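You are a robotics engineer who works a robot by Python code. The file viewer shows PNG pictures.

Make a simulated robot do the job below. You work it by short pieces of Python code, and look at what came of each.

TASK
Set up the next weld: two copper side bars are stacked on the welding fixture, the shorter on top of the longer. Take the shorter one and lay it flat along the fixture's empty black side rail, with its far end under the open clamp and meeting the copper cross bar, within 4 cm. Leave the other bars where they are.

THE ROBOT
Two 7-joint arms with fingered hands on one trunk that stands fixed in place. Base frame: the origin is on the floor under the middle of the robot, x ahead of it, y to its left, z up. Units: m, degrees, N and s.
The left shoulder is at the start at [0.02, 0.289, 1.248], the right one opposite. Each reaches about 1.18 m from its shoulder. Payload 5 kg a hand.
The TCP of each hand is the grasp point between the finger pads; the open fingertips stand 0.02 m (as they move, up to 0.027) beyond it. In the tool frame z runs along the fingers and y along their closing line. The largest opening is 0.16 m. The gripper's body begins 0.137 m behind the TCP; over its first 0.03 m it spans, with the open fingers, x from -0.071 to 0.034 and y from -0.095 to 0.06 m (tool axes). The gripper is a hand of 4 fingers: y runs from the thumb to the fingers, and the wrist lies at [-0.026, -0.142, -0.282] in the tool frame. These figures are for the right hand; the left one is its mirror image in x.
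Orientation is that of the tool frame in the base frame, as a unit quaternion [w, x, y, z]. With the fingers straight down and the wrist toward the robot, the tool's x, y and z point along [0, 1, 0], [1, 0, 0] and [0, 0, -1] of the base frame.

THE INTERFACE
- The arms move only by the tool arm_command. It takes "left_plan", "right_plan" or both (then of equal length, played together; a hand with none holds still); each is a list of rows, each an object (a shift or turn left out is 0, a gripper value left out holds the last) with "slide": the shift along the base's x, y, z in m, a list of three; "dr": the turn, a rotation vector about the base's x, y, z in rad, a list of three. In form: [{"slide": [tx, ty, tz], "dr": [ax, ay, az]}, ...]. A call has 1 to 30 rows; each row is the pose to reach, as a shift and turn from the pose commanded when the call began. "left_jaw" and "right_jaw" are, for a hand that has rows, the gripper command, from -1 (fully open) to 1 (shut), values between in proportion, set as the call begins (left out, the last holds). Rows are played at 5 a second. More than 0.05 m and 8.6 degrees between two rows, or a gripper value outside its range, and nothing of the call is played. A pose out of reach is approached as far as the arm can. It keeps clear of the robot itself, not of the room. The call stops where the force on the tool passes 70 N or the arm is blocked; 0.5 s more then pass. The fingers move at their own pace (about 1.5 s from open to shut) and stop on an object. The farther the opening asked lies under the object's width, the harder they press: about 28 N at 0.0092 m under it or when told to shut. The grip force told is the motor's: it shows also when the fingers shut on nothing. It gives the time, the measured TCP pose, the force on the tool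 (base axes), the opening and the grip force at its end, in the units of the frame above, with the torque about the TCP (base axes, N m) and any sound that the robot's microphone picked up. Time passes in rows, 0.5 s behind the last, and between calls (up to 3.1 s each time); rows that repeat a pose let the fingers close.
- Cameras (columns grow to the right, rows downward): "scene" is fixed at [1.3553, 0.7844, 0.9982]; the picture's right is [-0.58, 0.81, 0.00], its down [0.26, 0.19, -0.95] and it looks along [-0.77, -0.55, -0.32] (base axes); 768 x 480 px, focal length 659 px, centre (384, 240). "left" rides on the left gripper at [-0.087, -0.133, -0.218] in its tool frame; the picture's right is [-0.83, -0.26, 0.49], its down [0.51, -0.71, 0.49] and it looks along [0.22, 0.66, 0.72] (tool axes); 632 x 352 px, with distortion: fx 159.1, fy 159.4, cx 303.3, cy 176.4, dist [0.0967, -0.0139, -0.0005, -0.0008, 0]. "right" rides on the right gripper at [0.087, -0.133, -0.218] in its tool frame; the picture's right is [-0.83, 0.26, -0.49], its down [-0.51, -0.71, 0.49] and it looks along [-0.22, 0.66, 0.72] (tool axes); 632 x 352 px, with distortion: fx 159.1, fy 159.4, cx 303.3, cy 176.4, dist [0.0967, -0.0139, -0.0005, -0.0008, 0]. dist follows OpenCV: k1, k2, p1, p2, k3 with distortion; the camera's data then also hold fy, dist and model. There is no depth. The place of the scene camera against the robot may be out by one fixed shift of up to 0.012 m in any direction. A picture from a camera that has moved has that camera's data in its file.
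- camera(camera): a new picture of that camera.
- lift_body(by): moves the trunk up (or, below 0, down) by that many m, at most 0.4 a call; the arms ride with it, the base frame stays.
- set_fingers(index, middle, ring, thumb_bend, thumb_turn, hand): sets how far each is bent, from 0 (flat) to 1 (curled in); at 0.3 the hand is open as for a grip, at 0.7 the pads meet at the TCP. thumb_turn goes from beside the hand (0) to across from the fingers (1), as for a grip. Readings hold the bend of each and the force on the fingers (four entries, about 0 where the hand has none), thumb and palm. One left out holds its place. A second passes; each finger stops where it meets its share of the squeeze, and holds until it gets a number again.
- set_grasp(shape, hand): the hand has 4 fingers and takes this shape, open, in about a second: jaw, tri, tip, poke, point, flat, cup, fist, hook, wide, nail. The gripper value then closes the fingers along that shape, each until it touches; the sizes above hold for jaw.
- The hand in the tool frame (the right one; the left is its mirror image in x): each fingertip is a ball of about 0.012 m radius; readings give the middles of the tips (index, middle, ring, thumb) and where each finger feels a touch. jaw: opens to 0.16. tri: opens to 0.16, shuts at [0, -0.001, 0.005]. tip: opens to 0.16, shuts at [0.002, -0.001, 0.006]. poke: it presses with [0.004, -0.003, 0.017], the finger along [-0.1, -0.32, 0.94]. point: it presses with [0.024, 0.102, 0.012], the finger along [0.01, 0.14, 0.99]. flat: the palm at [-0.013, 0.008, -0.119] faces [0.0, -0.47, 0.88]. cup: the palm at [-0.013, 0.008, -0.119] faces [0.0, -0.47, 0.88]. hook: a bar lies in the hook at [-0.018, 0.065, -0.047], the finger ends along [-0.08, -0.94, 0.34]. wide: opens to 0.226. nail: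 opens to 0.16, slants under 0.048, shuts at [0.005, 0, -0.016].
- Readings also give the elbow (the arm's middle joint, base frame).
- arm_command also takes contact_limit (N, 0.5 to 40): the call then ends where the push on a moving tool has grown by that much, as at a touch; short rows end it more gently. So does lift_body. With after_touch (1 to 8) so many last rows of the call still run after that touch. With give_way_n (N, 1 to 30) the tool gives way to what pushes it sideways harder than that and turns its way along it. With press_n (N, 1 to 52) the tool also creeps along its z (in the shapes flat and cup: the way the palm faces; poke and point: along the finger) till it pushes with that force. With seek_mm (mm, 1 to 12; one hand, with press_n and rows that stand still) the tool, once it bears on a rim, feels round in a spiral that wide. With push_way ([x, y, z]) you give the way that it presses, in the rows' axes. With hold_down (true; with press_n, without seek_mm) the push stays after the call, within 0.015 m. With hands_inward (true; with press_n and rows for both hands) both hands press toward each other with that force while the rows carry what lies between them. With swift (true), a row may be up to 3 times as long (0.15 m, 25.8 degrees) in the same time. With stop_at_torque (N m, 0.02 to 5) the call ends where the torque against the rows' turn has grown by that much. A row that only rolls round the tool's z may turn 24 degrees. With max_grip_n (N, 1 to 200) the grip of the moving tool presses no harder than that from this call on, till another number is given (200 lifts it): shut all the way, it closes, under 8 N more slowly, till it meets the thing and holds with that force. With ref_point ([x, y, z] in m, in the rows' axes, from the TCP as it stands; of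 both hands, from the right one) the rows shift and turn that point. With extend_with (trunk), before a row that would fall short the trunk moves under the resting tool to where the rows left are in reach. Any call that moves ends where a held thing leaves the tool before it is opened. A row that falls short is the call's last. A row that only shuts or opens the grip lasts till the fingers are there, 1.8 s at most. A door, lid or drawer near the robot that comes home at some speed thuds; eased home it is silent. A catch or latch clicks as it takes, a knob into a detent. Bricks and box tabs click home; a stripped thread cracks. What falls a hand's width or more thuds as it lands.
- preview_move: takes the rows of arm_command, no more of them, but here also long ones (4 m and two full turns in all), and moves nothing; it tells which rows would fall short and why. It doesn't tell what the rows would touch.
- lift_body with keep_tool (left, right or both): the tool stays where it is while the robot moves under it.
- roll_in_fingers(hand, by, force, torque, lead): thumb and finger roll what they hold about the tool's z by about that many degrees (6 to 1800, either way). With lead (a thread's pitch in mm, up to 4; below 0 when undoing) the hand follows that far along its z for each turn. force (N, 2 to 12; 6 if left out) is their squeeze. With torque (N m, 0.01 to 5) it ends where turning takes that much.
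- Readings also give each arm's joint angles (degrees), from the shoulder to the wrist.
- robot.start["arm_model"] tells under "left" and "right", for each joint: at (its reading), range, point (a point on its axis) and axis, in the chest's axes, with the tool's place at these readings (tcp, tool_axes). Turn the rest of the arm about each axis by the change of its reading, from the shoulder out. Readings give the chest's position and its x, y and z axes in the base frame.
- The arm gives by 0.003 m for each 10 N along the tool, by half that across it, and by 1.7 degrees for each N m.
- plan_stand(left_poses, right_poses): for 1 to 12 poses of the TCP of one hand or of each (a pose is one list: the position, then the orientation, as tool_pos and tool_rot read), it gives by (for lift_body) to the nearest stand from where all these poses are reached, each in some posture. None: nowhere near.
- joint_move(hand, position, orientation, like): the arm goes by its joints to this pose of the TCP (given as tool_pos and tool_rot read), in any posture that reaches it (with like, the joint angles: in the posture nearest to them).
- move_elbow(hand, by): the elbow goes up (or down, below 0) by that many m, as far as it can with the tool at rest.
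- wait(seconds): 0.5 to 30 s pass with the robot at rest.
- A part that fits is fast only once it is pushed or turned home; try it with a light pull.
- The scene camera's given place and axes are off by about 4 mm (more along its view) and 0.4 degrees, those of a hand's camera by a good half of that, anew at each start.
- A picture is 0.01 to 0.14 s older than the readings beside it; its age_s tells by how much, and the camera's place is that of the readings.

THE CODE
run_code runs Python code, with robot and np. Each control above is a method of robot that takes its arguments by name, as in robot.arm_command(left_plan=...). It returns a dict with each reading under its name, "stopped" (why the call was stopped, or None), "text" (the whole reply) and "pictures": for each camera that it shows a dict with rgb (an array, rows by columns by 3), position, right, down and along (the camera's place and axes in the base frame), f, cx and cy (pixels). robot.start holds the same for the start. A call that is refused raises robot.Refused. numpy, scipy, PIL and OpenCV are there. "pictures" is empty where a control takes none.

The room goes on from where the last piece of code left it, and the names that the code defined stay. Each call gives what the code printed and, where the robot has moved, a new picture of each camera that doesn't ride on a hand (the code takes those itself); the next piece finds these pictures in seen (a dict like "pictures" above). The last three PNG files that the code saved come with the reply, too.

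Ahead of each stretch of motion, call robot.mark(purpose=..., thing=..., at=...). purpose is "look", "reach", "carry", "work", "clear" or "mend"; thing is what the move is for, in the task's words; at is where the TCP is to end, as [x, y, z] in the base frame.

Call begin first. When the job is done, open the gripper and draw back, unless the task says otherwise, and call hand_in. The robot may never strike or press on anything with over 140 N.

Request:
begin()

```text
The code runs in /workdir/runs/start0.
t: 0.0
left_tool_pos: [0.5866, 0.6125, 0.8667]
left_tool_rot: [0.0, 0.707, 0.707, -0.001]
left_wrist_force: [-0.6, 0.0, 0.6]
left_torque: [0.01, -0.02, 0.0]
left_finger_gap: 0.1594
left_finger_force: 0.0
left_shape: jaw
left_bend: [0.3, 0.3, 0.3, 0.3, 0.97]
left_finger forces: [0.0, 0.0, 0.1, 0.1, 0.1, 0.0]
left_fingertips: [[-0.0105, 0.0906, 0.0046], [0.0192, 0.0917, 0.0057], [0.0478, 0.0934, -0.0007], [0.0008, -0.0924, 0.003]]
left_joint angles: [149.9, 45.7, -20.1, 110.1, -36.0, 5.7, -13.1]
left_elbow: [0.2014, 0.6169, 1.4947]
right_tool_pos: [0.648, 0.0048, 0.8888]
right_tool_rot: [0.0, 0.707, 0.707, -0.002]
right_wrist_force: [0.4, -1.0, -0.2]
right_torque: [-0.01, -0.03, -0.03]
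right_finger_gap: 0.1598
right_finger_force: 0.0
right_shape: jaw
right_bend: [0.3, 0.3, 0.3, 0.3, 0.97]
right_finger forces: [0.1, 0.0, 0.1, 0.0, 0.0, 0.1]
right_fingertips: [[0.0109, 0.0904, 0.0045], [-0.0191, 0.0918, 0.0055], [-0.0473, 0.0929, 0.0009], [0.0002, -0.093, 0.0031]]
right_joint angles: [123.2, 4.6, 42.1, 110.2, 64.0, 47.6, -62.3]
right_elbow: [0.4092, -0.3027, 1.4713]
trunk travel left (down, up): [-0.25, 0.44]
chest position: [0.0094, 0.0036, 1.2478]
chest axes: [[1.0, -0.0002, -0.007], [0.0002, 1.0, -0.0037], [0.007, 0.0037, 1.0]]
at 0 s; pictures: scene
```

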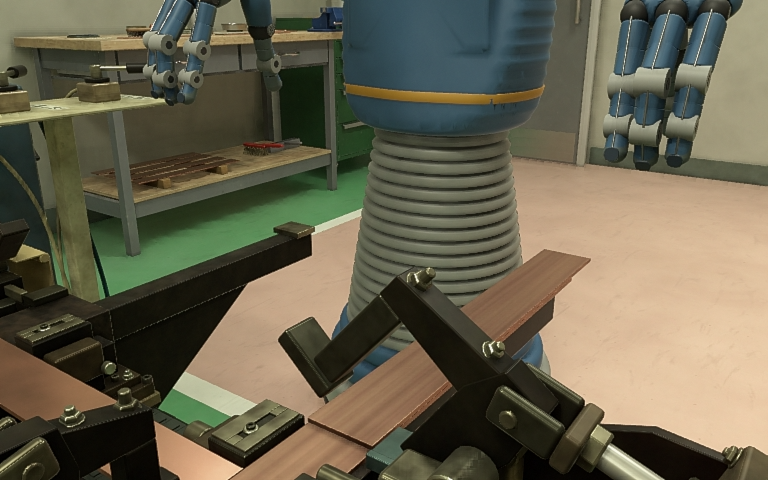

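```python
from PIL import Image
import json
print(robot.start.keys())
pics={}
for c in ['scene','left','right']:
    r=robot.camera(camera=c)
    p=r['pictures'][c]
    pics[c]=p
    print(c,{k:v for k,v in p.items() if k!='rgb'})
    im=Image.fromarray(p['rgb']); im=im.resize((im.width*2,im.height*2),Image.LANCZOS); im.save(f'{c}0.png')
print(robot.start['arm_model'])
```

```text
dict_keys(['stopped', 'text', 't', 'left_tool_pos', 'left_tool_rot', 'left_wrist_force', 'left_torque', 'left_finger_gap', 'left_finger_force', 'left_shape', 'left_bend', 'left_finger forces', 'left_fingertips', 'left_joint angles', 'left_elbow', 'right_tool_pos', 'right_tool_rot', 'right_wrist_force', 'right_torque', 'right_finger_gap', 'right_finger_force', 'right_shape', 'right_bend', 'right_finger forces', 'right_fingertips', 'right_joint angles', 'right_elbow', 'trunk travel left (down, up)', 'chest position', 'chest axes', 'pictures', 'arm_model'])
scene {'position': array([1.3553, 0.7844, 0.9982]), 'right': array([-0.5797,  0.8148,  0.    ]), 'down': array([ 0.262 ,  0.1864, -0.9469]), 'along': array([-0.7716, -0.5489, -0.3215]), 'f': 659.4, 'cx': 384.0, 'cy': 240.0, 'age_s': 0.071}
left {'position': array([0.454 , 0.5264, 1.0851]), 'right': array([-0.2593, -0.8353, -0.4848]), 'down': array([-0.7089,  0.5055, -0.4918]), 'along': array([ 0.6559,  0.2162, -0.7232]), 'f': 159.1, 'cx': 303.3, 'cy': 176.4, 'fy': 159.4, 'dist': array([ 0.0967, -0.0139, -0.0005, -0.0008,  0.    ]), 'model': 'radial', 'age_s': 0.042}
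right {'position': array([0.5147, 0.0918, 1.1069]), 'right': array([ 0.2594, -0.8339,  0.4871]), 'down': array([-0.7103, -0.5064, -0.4889]), 'along': array([ 0.6544, -0.2192, -0.7237]), 'f': 159.1, 'cx': 303.3, 'cy': 176.4, 'fy': 159.4, 'dist': array([ 0.0967, -0.0139, -0.0005, -0.0008,  0.    ]), 'model': 'radial', 'age_s': 0.044}
{'left': {'at': [149.95, 45.67, -20.14, 110.12, -36.01, 5.69, -13.1], 'range': [[-66.0, 170.0], [-23.0, 147.0], [-147.0, 147.0], [2.0, 144.0], [-164.0, 164.0], [-115.0, 115.0], [-172.0, 172.0]], 'point': [[0.0113, 0.2036, 0.0018], [0.0113, 0.2844, 0.0021], [0.0577, 0.3801, 0.0839], [0.1899, 0.6118, 0.2513], [0.2798, 0.6356, 0.1513], [0.4294, 0.6308, -0.0862], [0.463, 0.6311, -0.1297]], 'axis': [[0.0, -1.0, -0.0037], [-0.869, -0.0019, 0.4948], [-0.3457, -0.7131, -0.6099], [-0.6316, 0.6575, -0.4109], [-0.5327, 0.0171, 0.8461], [0.1796, -0.9747, 0.1328], [-0.612, -0.0051, 0.7908]], 'slides': [False, False, False, False, False, False, False], 'tcp': [0.5754, 0.6062, -0.3665], 'tool_axes': [[-0.0004, 1.0, 0.0061], [0.9999, 0.0003, 0.0129], [0.0129, 0.0061, -0.9999]]}, 'right': {'at': [123.23, 4.64, 42.14, 110.23, 63.95, 47.58, -62.27], 'range': [[-66.0, 170.0], [-23.0, 147.0], [-147.0, 147.0], [2.0, 144.0], [-164.0, 164.0], [-115.0, 115.0], [-172.0, 172.0]], 'point': [[0.0113, -0.2129, 0.0002], [0.0113, -0.2937, -0.0001], [0.1227, -0.3048, 0.074], [0.3982, -0.3075, 0.2264], [0.4493, -0.2152, 0.1396], [0.4888, -0.0305, -0.0679], [0.5224, -0.0302, -0.1114]], 'axis': [[0.0, -1.0, -0.0037], [0.5538, 0.0031, -0.8326], [0.8299, -0.083, 0.5517], [-0.3217, 0.7368, 0.5947], [0.1408, 0.6583, -0.7395], [-0.7, -0.462, -0.5446], [0.6118, 0.0053, -0.791]], 'slides': [False, False, False, False, False, False, False], 'tcp': [0.6348, -0.0022, -0.3479], 'tool_axes':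 [[-0.0003, 1.0, 0.0065], [0.9999, 0.0002, 0.0126], [0.0126, 0.0065, -0.9999]]}}
at 0 s; pictures: scene0.png, left0.png, right0.png
```

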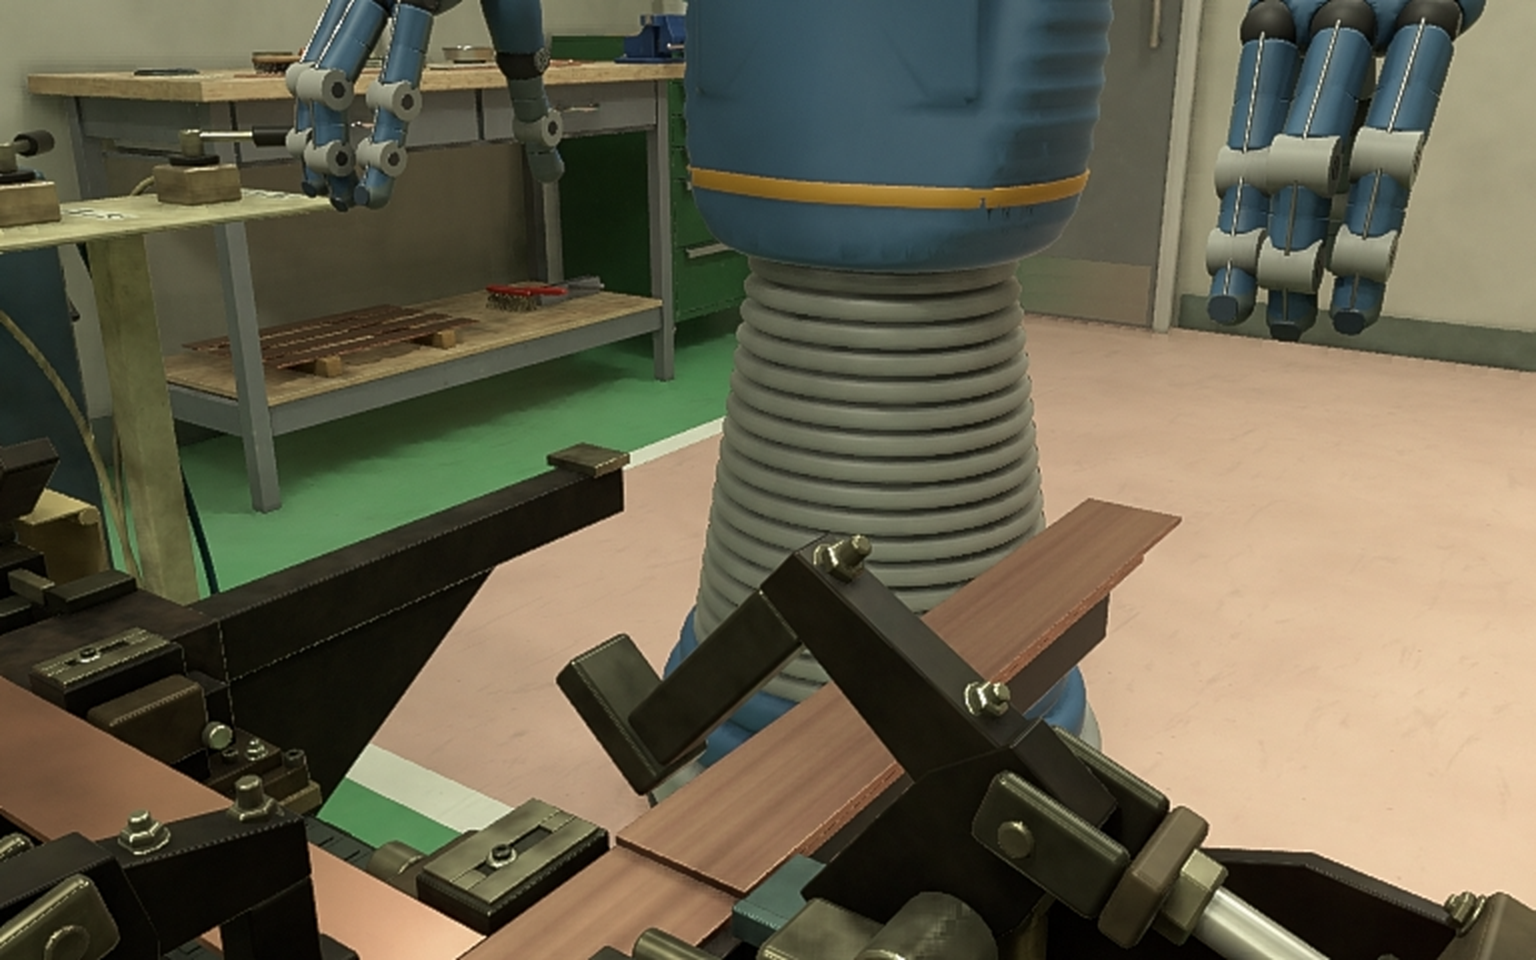

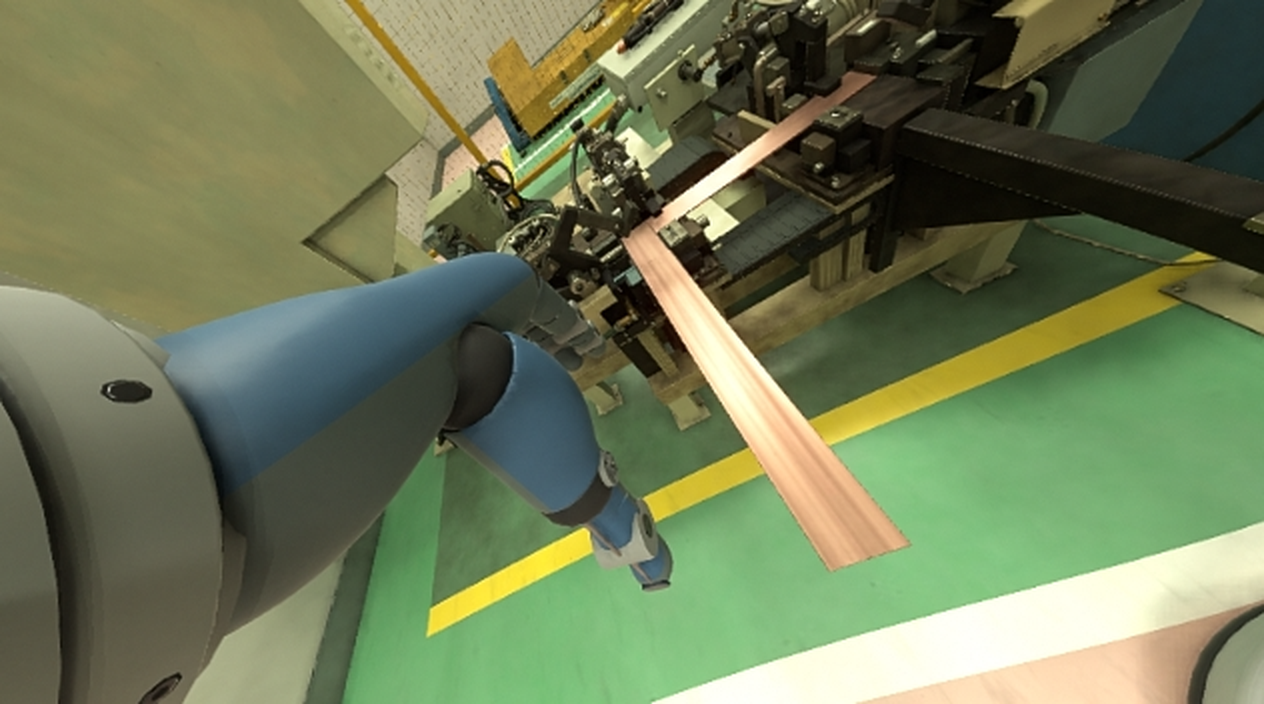

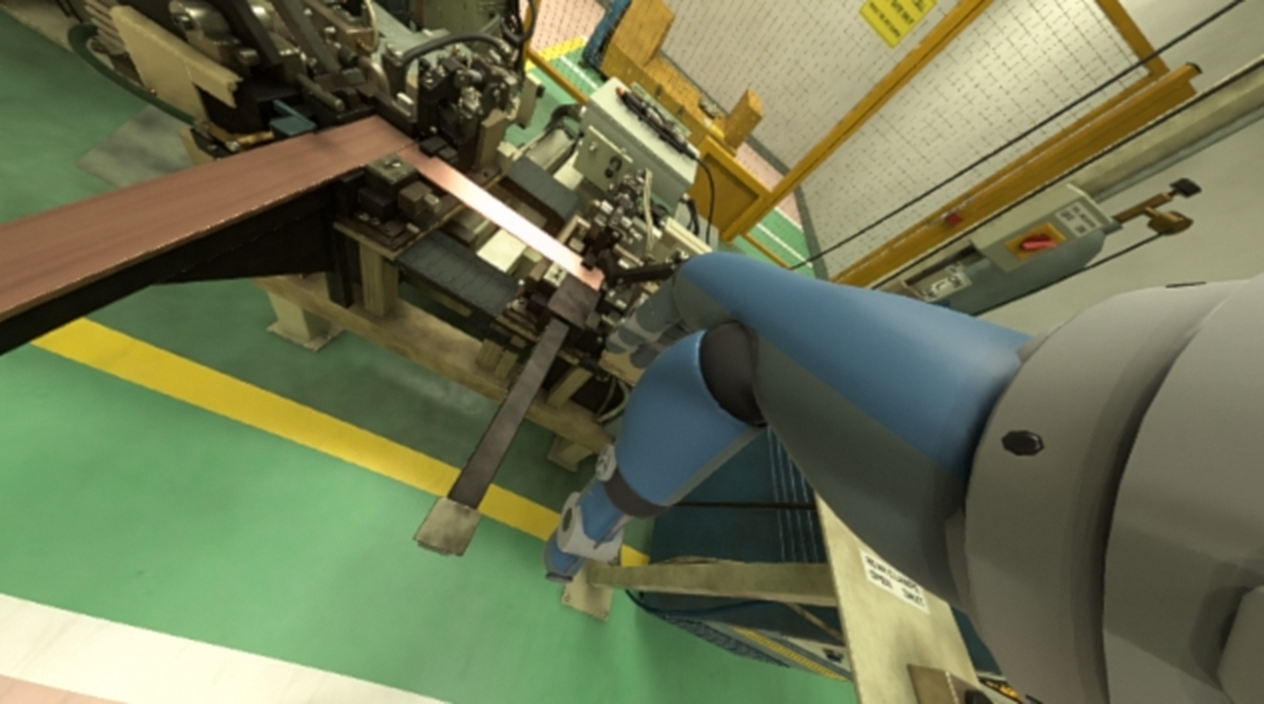

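```python
import cv2
from PIL import ImageDraw
from scipy.spatial.transform import Rotation as R
def KD(p):
    K=np.array([[p['f'],0,p['cx']],[0,p.get('fy',p['f']),p['cy']],[0,0,1.]])
    return K,np.array(p.get('dist',np.zeros(5)),float)
def Rm(p): return np.array([p['right'],p['down'],p['along']])
def ray(p,uv):
    K,D=KD(p)
    x=cv2.undistortPointsIter(np.array([[uv]],float),K,D,None,None,(cv2.TERM_CRITERIA_COUNT|cv2.TERM_CRITERIA_EPS,100,1e-9))[0,0]
    d=Rm(p).T@np.array([x[0],x[1],1]); return np.array(p['position']),d/np.linalg.norm(d)
def proj(p,X):
    K,D=KD(p); X=np.atleast_2d(np.array(X,float))
    c=(Rm(p)@(X-p['position']).T).T
    uv,_=cv2.projectPoints(c,np.zeros(3),np.zeros(3),K,D); return uv[:,0]
def onz(p,uv,z):
    o,d=ray(p,uv); return o+d*(z-o[2])/d[2]
def tri(obs):
    A=np.zeros((3,3));b=np.zeros(3);rs=[ray(p,uv) for p,uv in obs]
    for o,d in rs:
        M=np.eye(3)-np.outer(d,d);A+=M;b+=M@o
    X=np.linalg.solve(A,b)
    return X,[np.linalg.norm(np.cross(X-o,d)) for o,d in rs]
def crop(p,box,s,name,step=10,gamma=1.0,marks=None):
    x0,y0,x1,y1=box
    a=p['rgb'][y0:y1,x0:x1].astype(float)/255
    a=(a**gamma*255).astype(np.uint8)
    im=Image.fromarray(a).resize(((x1-x0)*s,(y1-y0)*s),Image.BICUBIC)
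    d=ImageDraw.Draw(im)
    for x in range((x0//step+1)*step,x1,step):
        X=(x-x0+0.5)*s; d.line([X,0,X,8],fill=(0,255,255)); d.text((X+2,8),str(x),fill=(0,255,255))
    for y in range((y0//step+1)*step,y1,step):
        Y=(y-y0+0.5)*s; d.line([0,Y,8,Y],fill=(0,255,255)); d.text((10,Y-5),str(y),fill=(0,255,255))
    if marks is not None:
        for m in marks:
            X=(m[0]-x0+0.5)*s;Y=(m[1]-y0+0.5)*s
            d.ellipse([X-3,Y-3,X+3,Y+3],outline=(255,0,255))
    im.save(name)
np.set_printoptions(precision=4,suppress=True)
crop(pics['scene'],(0,180,400,480),4,'a.png',20,0.6)
crop(pics['left'],(260,0,520,160),6,'b.png',10,0.6)
crop(pics['right'],(130,20,370,200),6,'c.png',10,0.6)
```

```text
at 0 s; pictures: a.png, b.png, c.png
```

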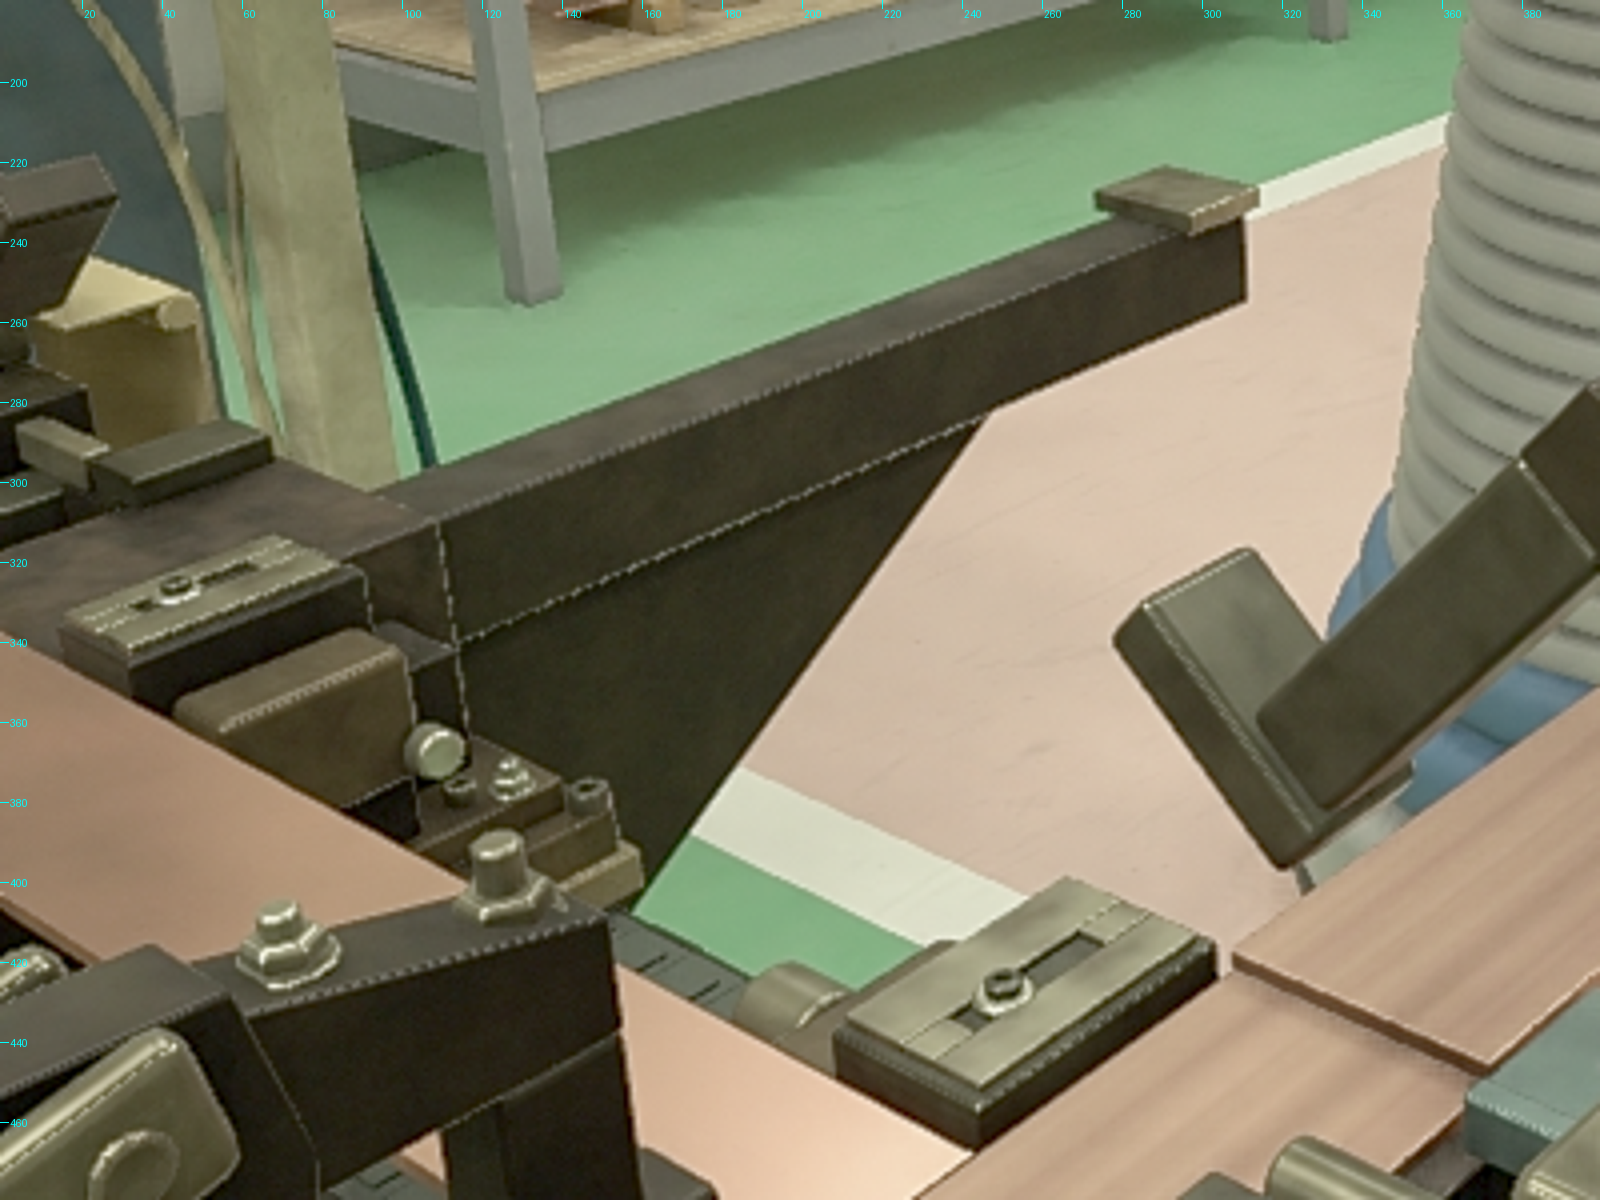

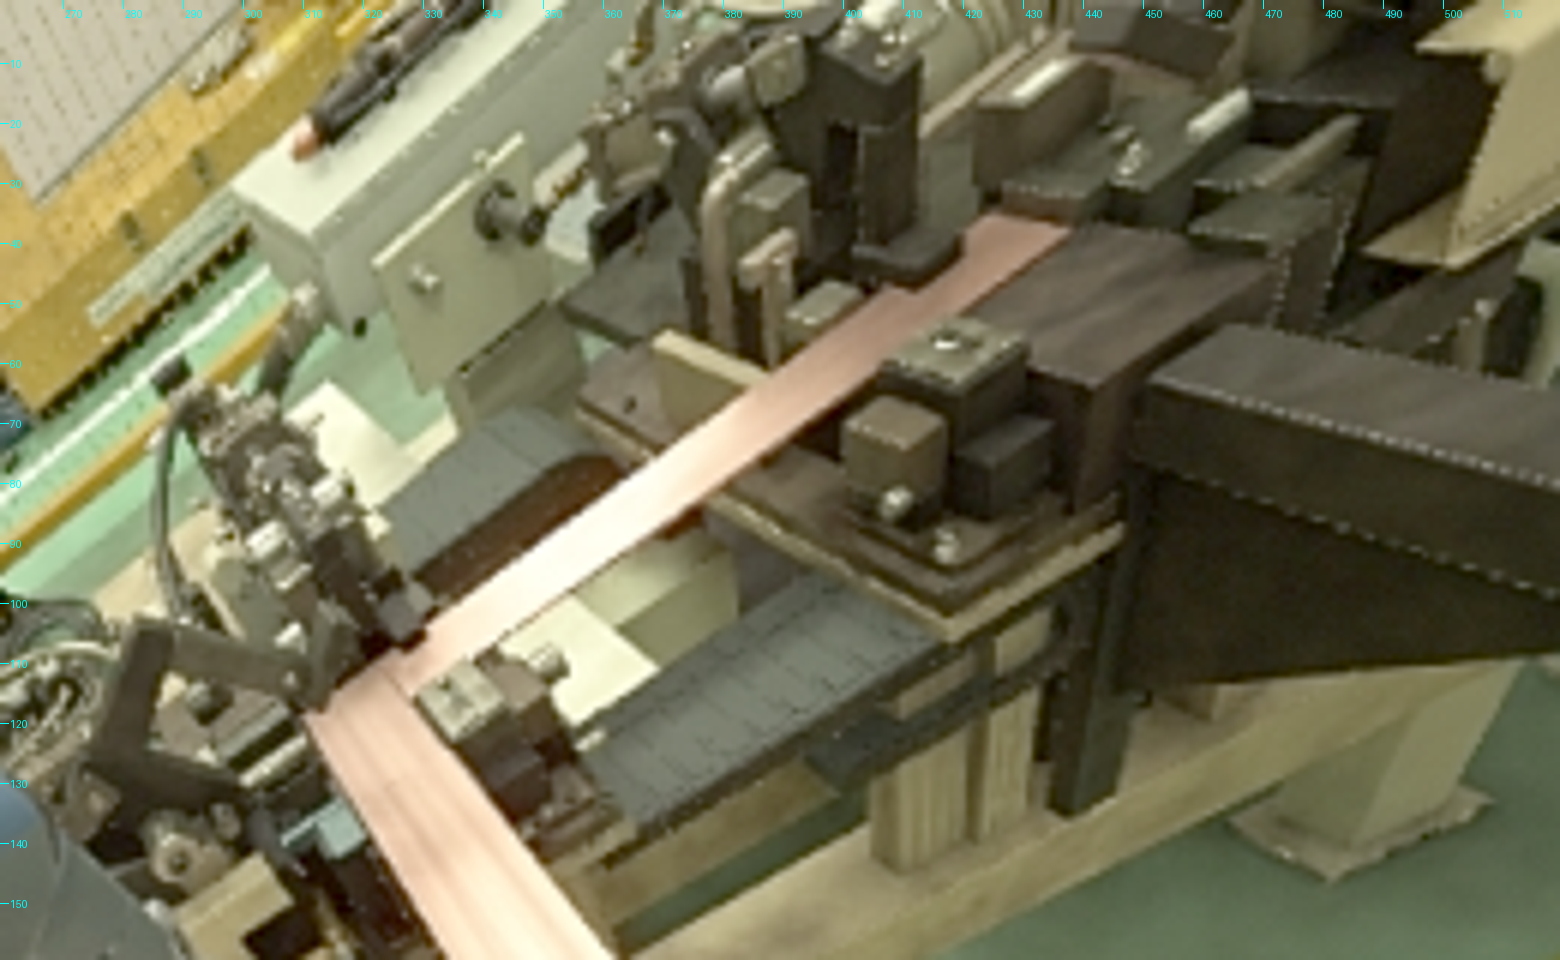

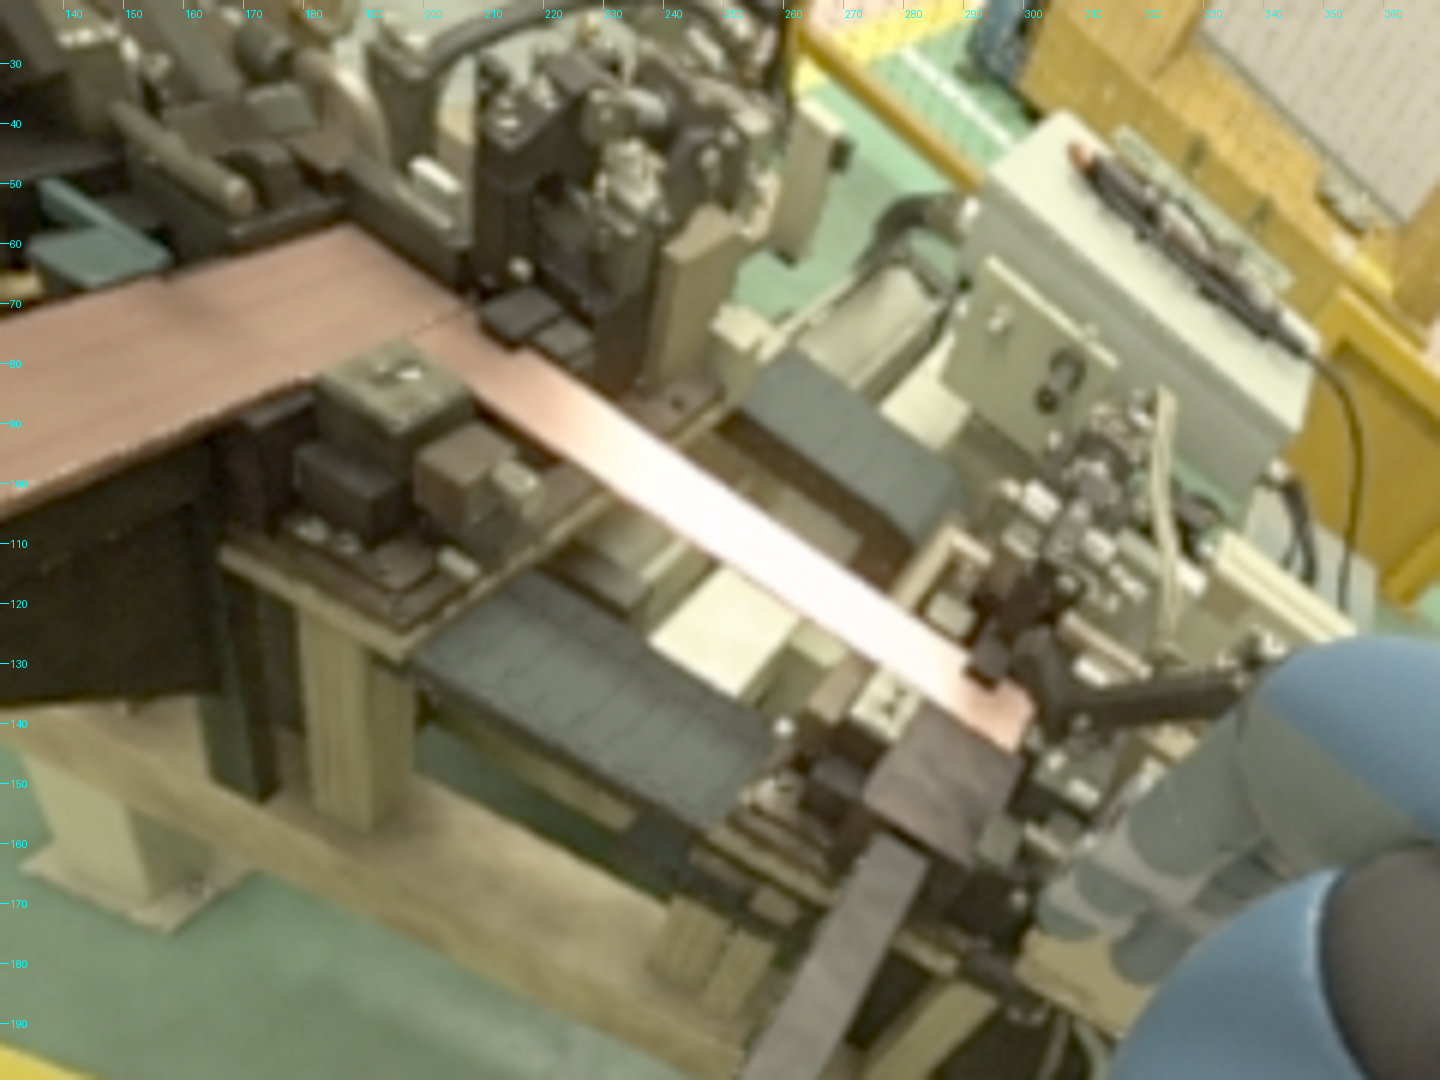

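```python
crop(pics['scene'],(440,230,620,380),8,'a.png',10,0.7)
crop(pics['left'],(380,210,480,300),10,'b.png',10,0.8)
crop(pics['right'],(190,220,270,290),12,'c.png',10,0.7)
```

```text
at 0 s; pictures: a.png, b.png, c.png
```

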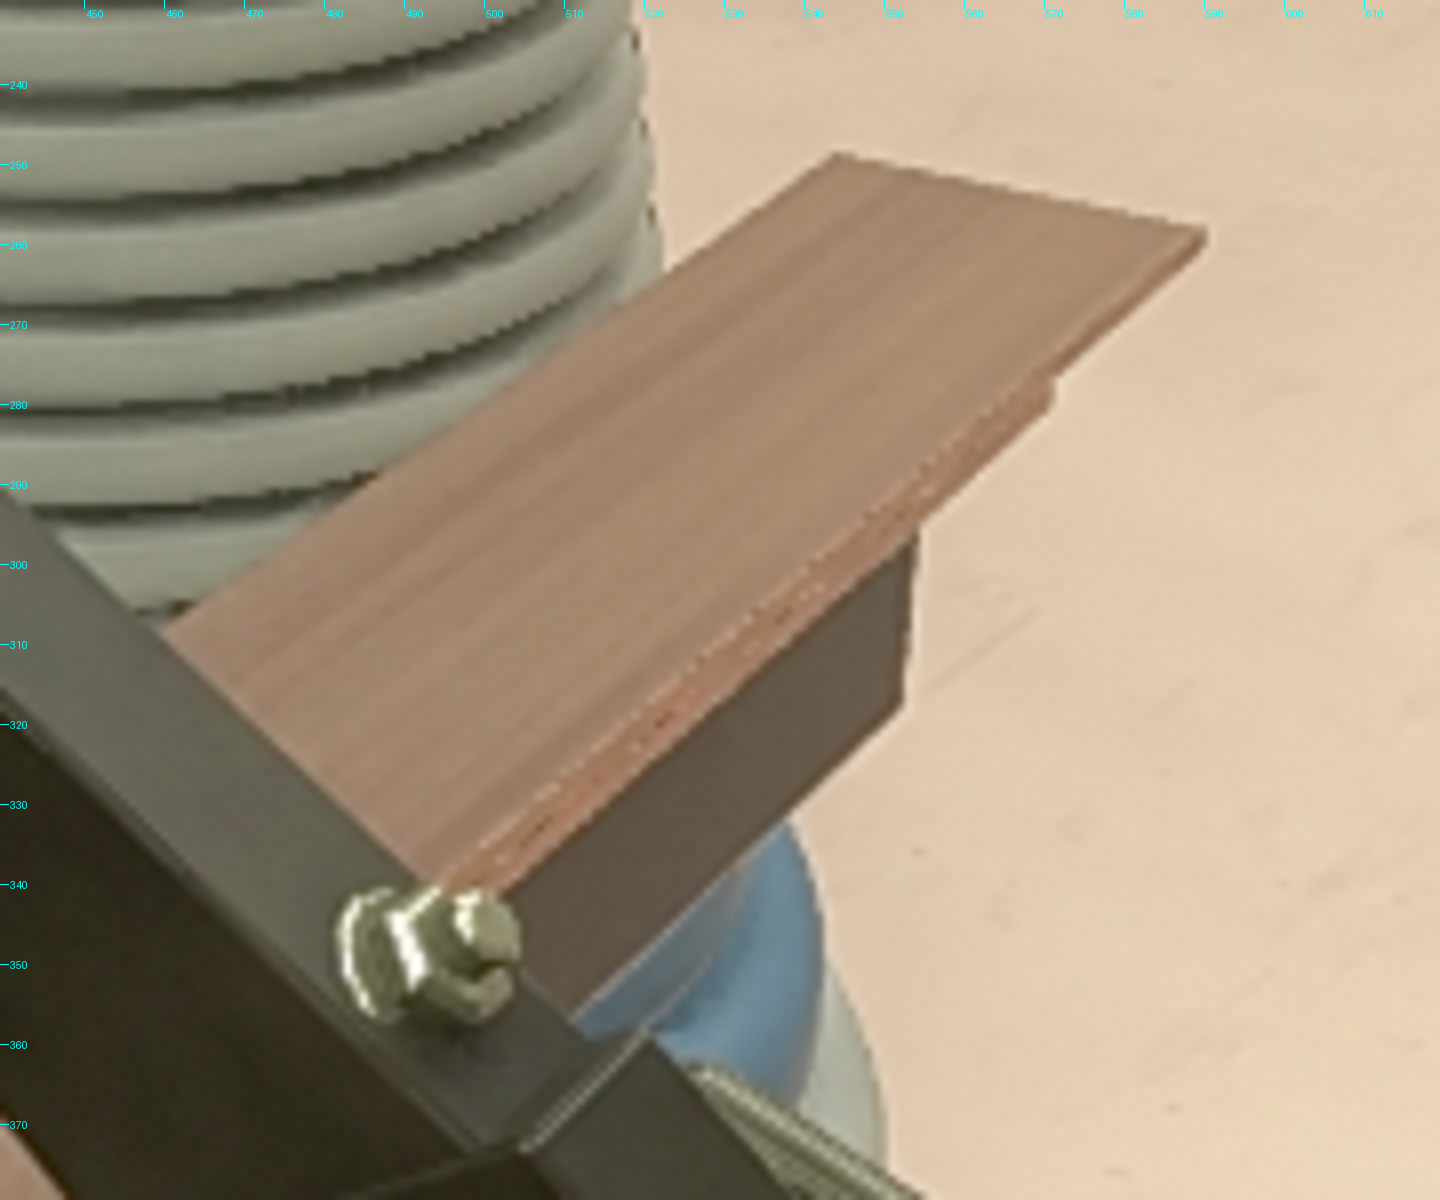

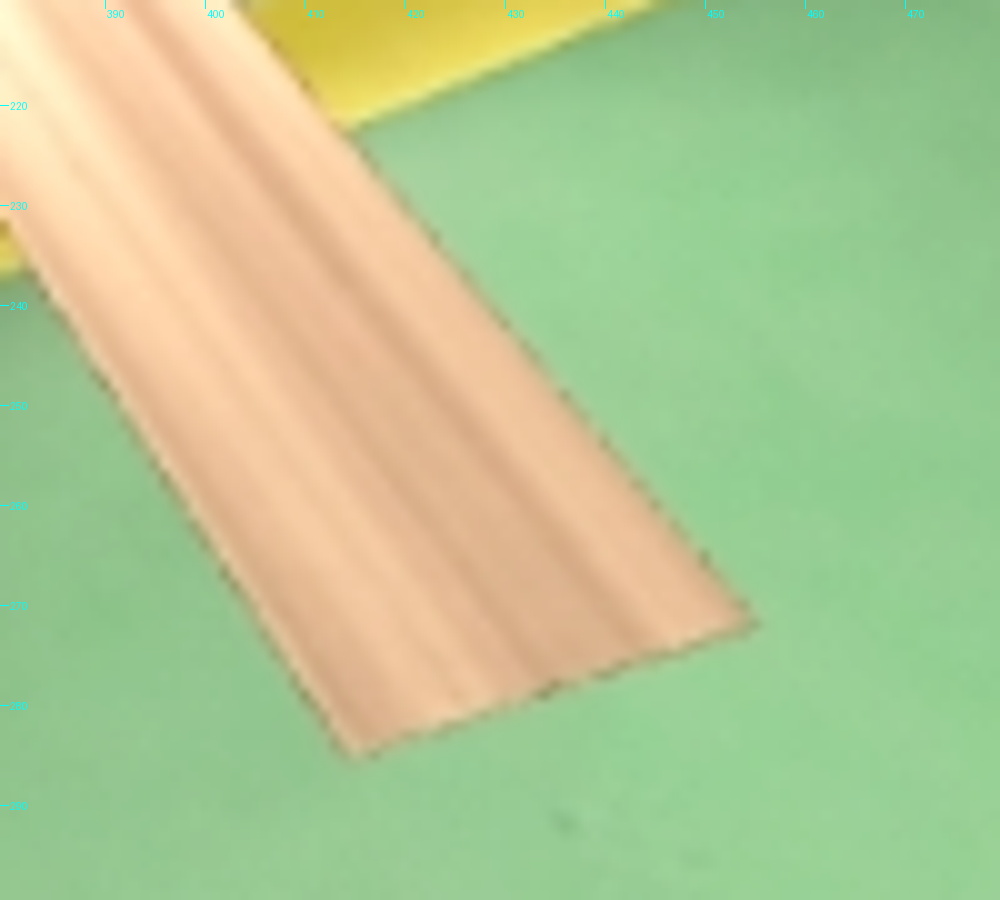

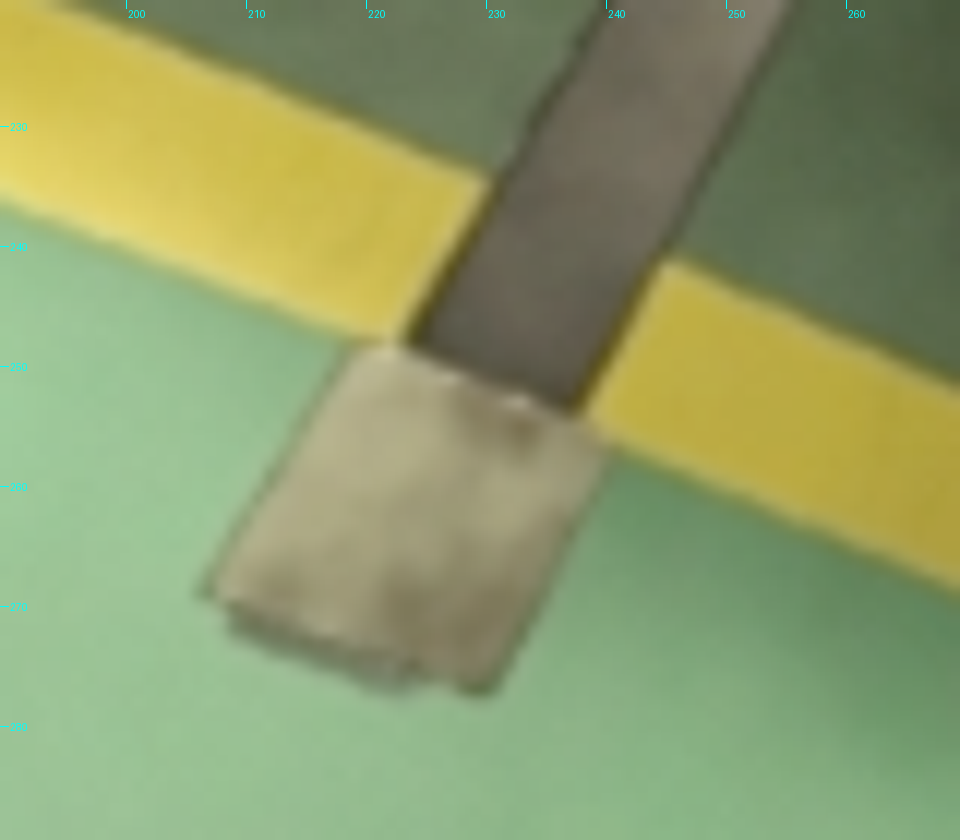

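```python
S,L,Rr=pics['scene'],pics['left'],pics['right']
print('bar near -y',tri([(S,(544,248.5)),(L,(455.5,272))]))
print('bar near +y',tri([(S,(590.3,258)),(L,(415,285.7))]))
# pad corners: scene: far(+x) -y (273.5,227), near -y (290.5,221), near +y (314,226), far +y (297,232.5)
print('pad far -y',tri([(S,(273.5,227)),(Rr,(240.5,256))]))
print('pad near -y',tri([(S,(290.5,221)),(Rr,(230.5,277.5))]))
print('pad near +y',tri([(S,(314,226)),(Rr,(206,269))]))
print('pad far +y',tri([(S,(297,232.5)),(Rr,(218.5,247.5))]))
print('block near +y corner',tri([(L,(441.5,63.5)),(Rr,(273.5,152))]))
print('block near -y corner',tri([(S,(68,294)),(L,(471,43)),(Rr,(291,163.5))]))
print('cross bar end inner',tri([(L,(438,37.5)),(Rr,(298,144.5))]))
print('cross bar end outer',tri([(L,(424,35)),(Rr,(302,137))]))
print('long bar far +y',tri([(L,(310,119)),(Rr,(187,57))]))
print('long bar far -y',tri([(L,(322,110.5)),(Rr,(207,71.5))]))
print('rail start +y',tri([(S,(108.5,309.5)),(L,(450.5,62)),(Rr,(275,159))]))
```

```text
bar near -y (array([0.4663, 0.4501, 0.6714]), [np.float64(0.006498767109732917), np.float64(0.006498767109733032)])
bar near +y (array([0.4651, 0.5184, 0.6718]), [np.float64(0.005687462367444191), np.float64(0.005687462367444188)])
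pad far -y (array([0.6018, 0.03  , 0.663 ]), [np.float64(0.0069237239711140534), np.float64(0.0069237239711140265)])
pad near -y (array([0.5594, 0.0284, 0.663 ]), [np.float64(0.006502143931368597), np.float64(0.006502143931368621)])
pad near +y (array([0.5585, 0.0814, 0.664 ]), [np.float64(0.006634333535508975), np.float64(0.006634333535509045)])
pad far +y (array([0.601 , 0.0828, 0.6636]), [np.float64(0.007284915107138081), np.float64(0.007284915107137957)])
block near +y corner (array([0.9514, 0.0997, 0.6536]), [np.float64(0.0005442660873857941), np.float64(0.0005442660873857111)])
block near -y corner (array([0.955 , 0.0163, 0.6564]), [np.float64(0.010651015813609005), np.float64(0.0036989152128602985), np.float64(0.00722561497345715)])
cross bar end inner (array([1.0634, 0.0288, 0.6605]), [np.float64(0.001007309886851083), np.float64(0.0010073098868508604)])
cross bar end outer (array([1.1299, 0.0267, 0.6574]), [np.float64(0.0021134720356651934), np.float64(0.002113472035665265)])
long bar far +y (array([1.1235, 0.5275, 0.6601]), [np.float64(0.00066104838618764), np.float64(0.0006610483861877523)])
long bar far -y (array([1.1321, 0.4624, 0.6534]), [np.float64(0.0016124293918719902), np.float64(0.0016124293918722632)])
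rail start +y (array([0.9406, 0.0785, 0.6475]), [np.float64(0.009220237319152686), np.float64(0.002752725618736254), np.float64(0.007841843080051623)])
at 0 s; pictures: none, as the robot has not moved
```

```python
def Rq(q): return R.from_quat([q[1],q[2],q[3],q[0]])
def tips(r,h):
    return np.array(r[h+'_tool_pos'])+Rq(r[h+'_tool_rot']).apply(np.array(r[h+'_fingertips']))
st=robot.start
tl,tr=tips(st,'left'),tips(st,'right')
print(tl,tr); print(proj(S,tl),proj(S,tr))
crop(S,(590,90,720,190),9,'a.png',10,0.7,proj(S,tl))
crop(S,(130,40,300,130),8,'b.png',10,0.7,proj(S,tr))
crop(S,(260,250,560,480),5,'c.png',10,0.6)
```

```text
[[0.6772 0.602  0.862 ]
 [0.6783 0.6317 0.8608]
 [0.68   0.6603 0.8672]
 [0.4942 0.6133 0.8638]] [[ 0.7384  0.0157  0.884 ]
 [ 0.7398 -0.0143  0.8831]
 [ 0.7409 -0.0425  0.8878]
 [ 0.555   0.005   0.886 ]]
[[625.6362 158.2754]
 [655.7602 163.1691]
 [687.2813 160.599 ]
 [679.9651 132.8341]] [[194.4183 101.162 ]
 [180.0235 100.4311]
 [166.6387  95.9031]
 [279.6569  88.3634]]
at 0 s; pictures: a.png, b.png, c.png
```

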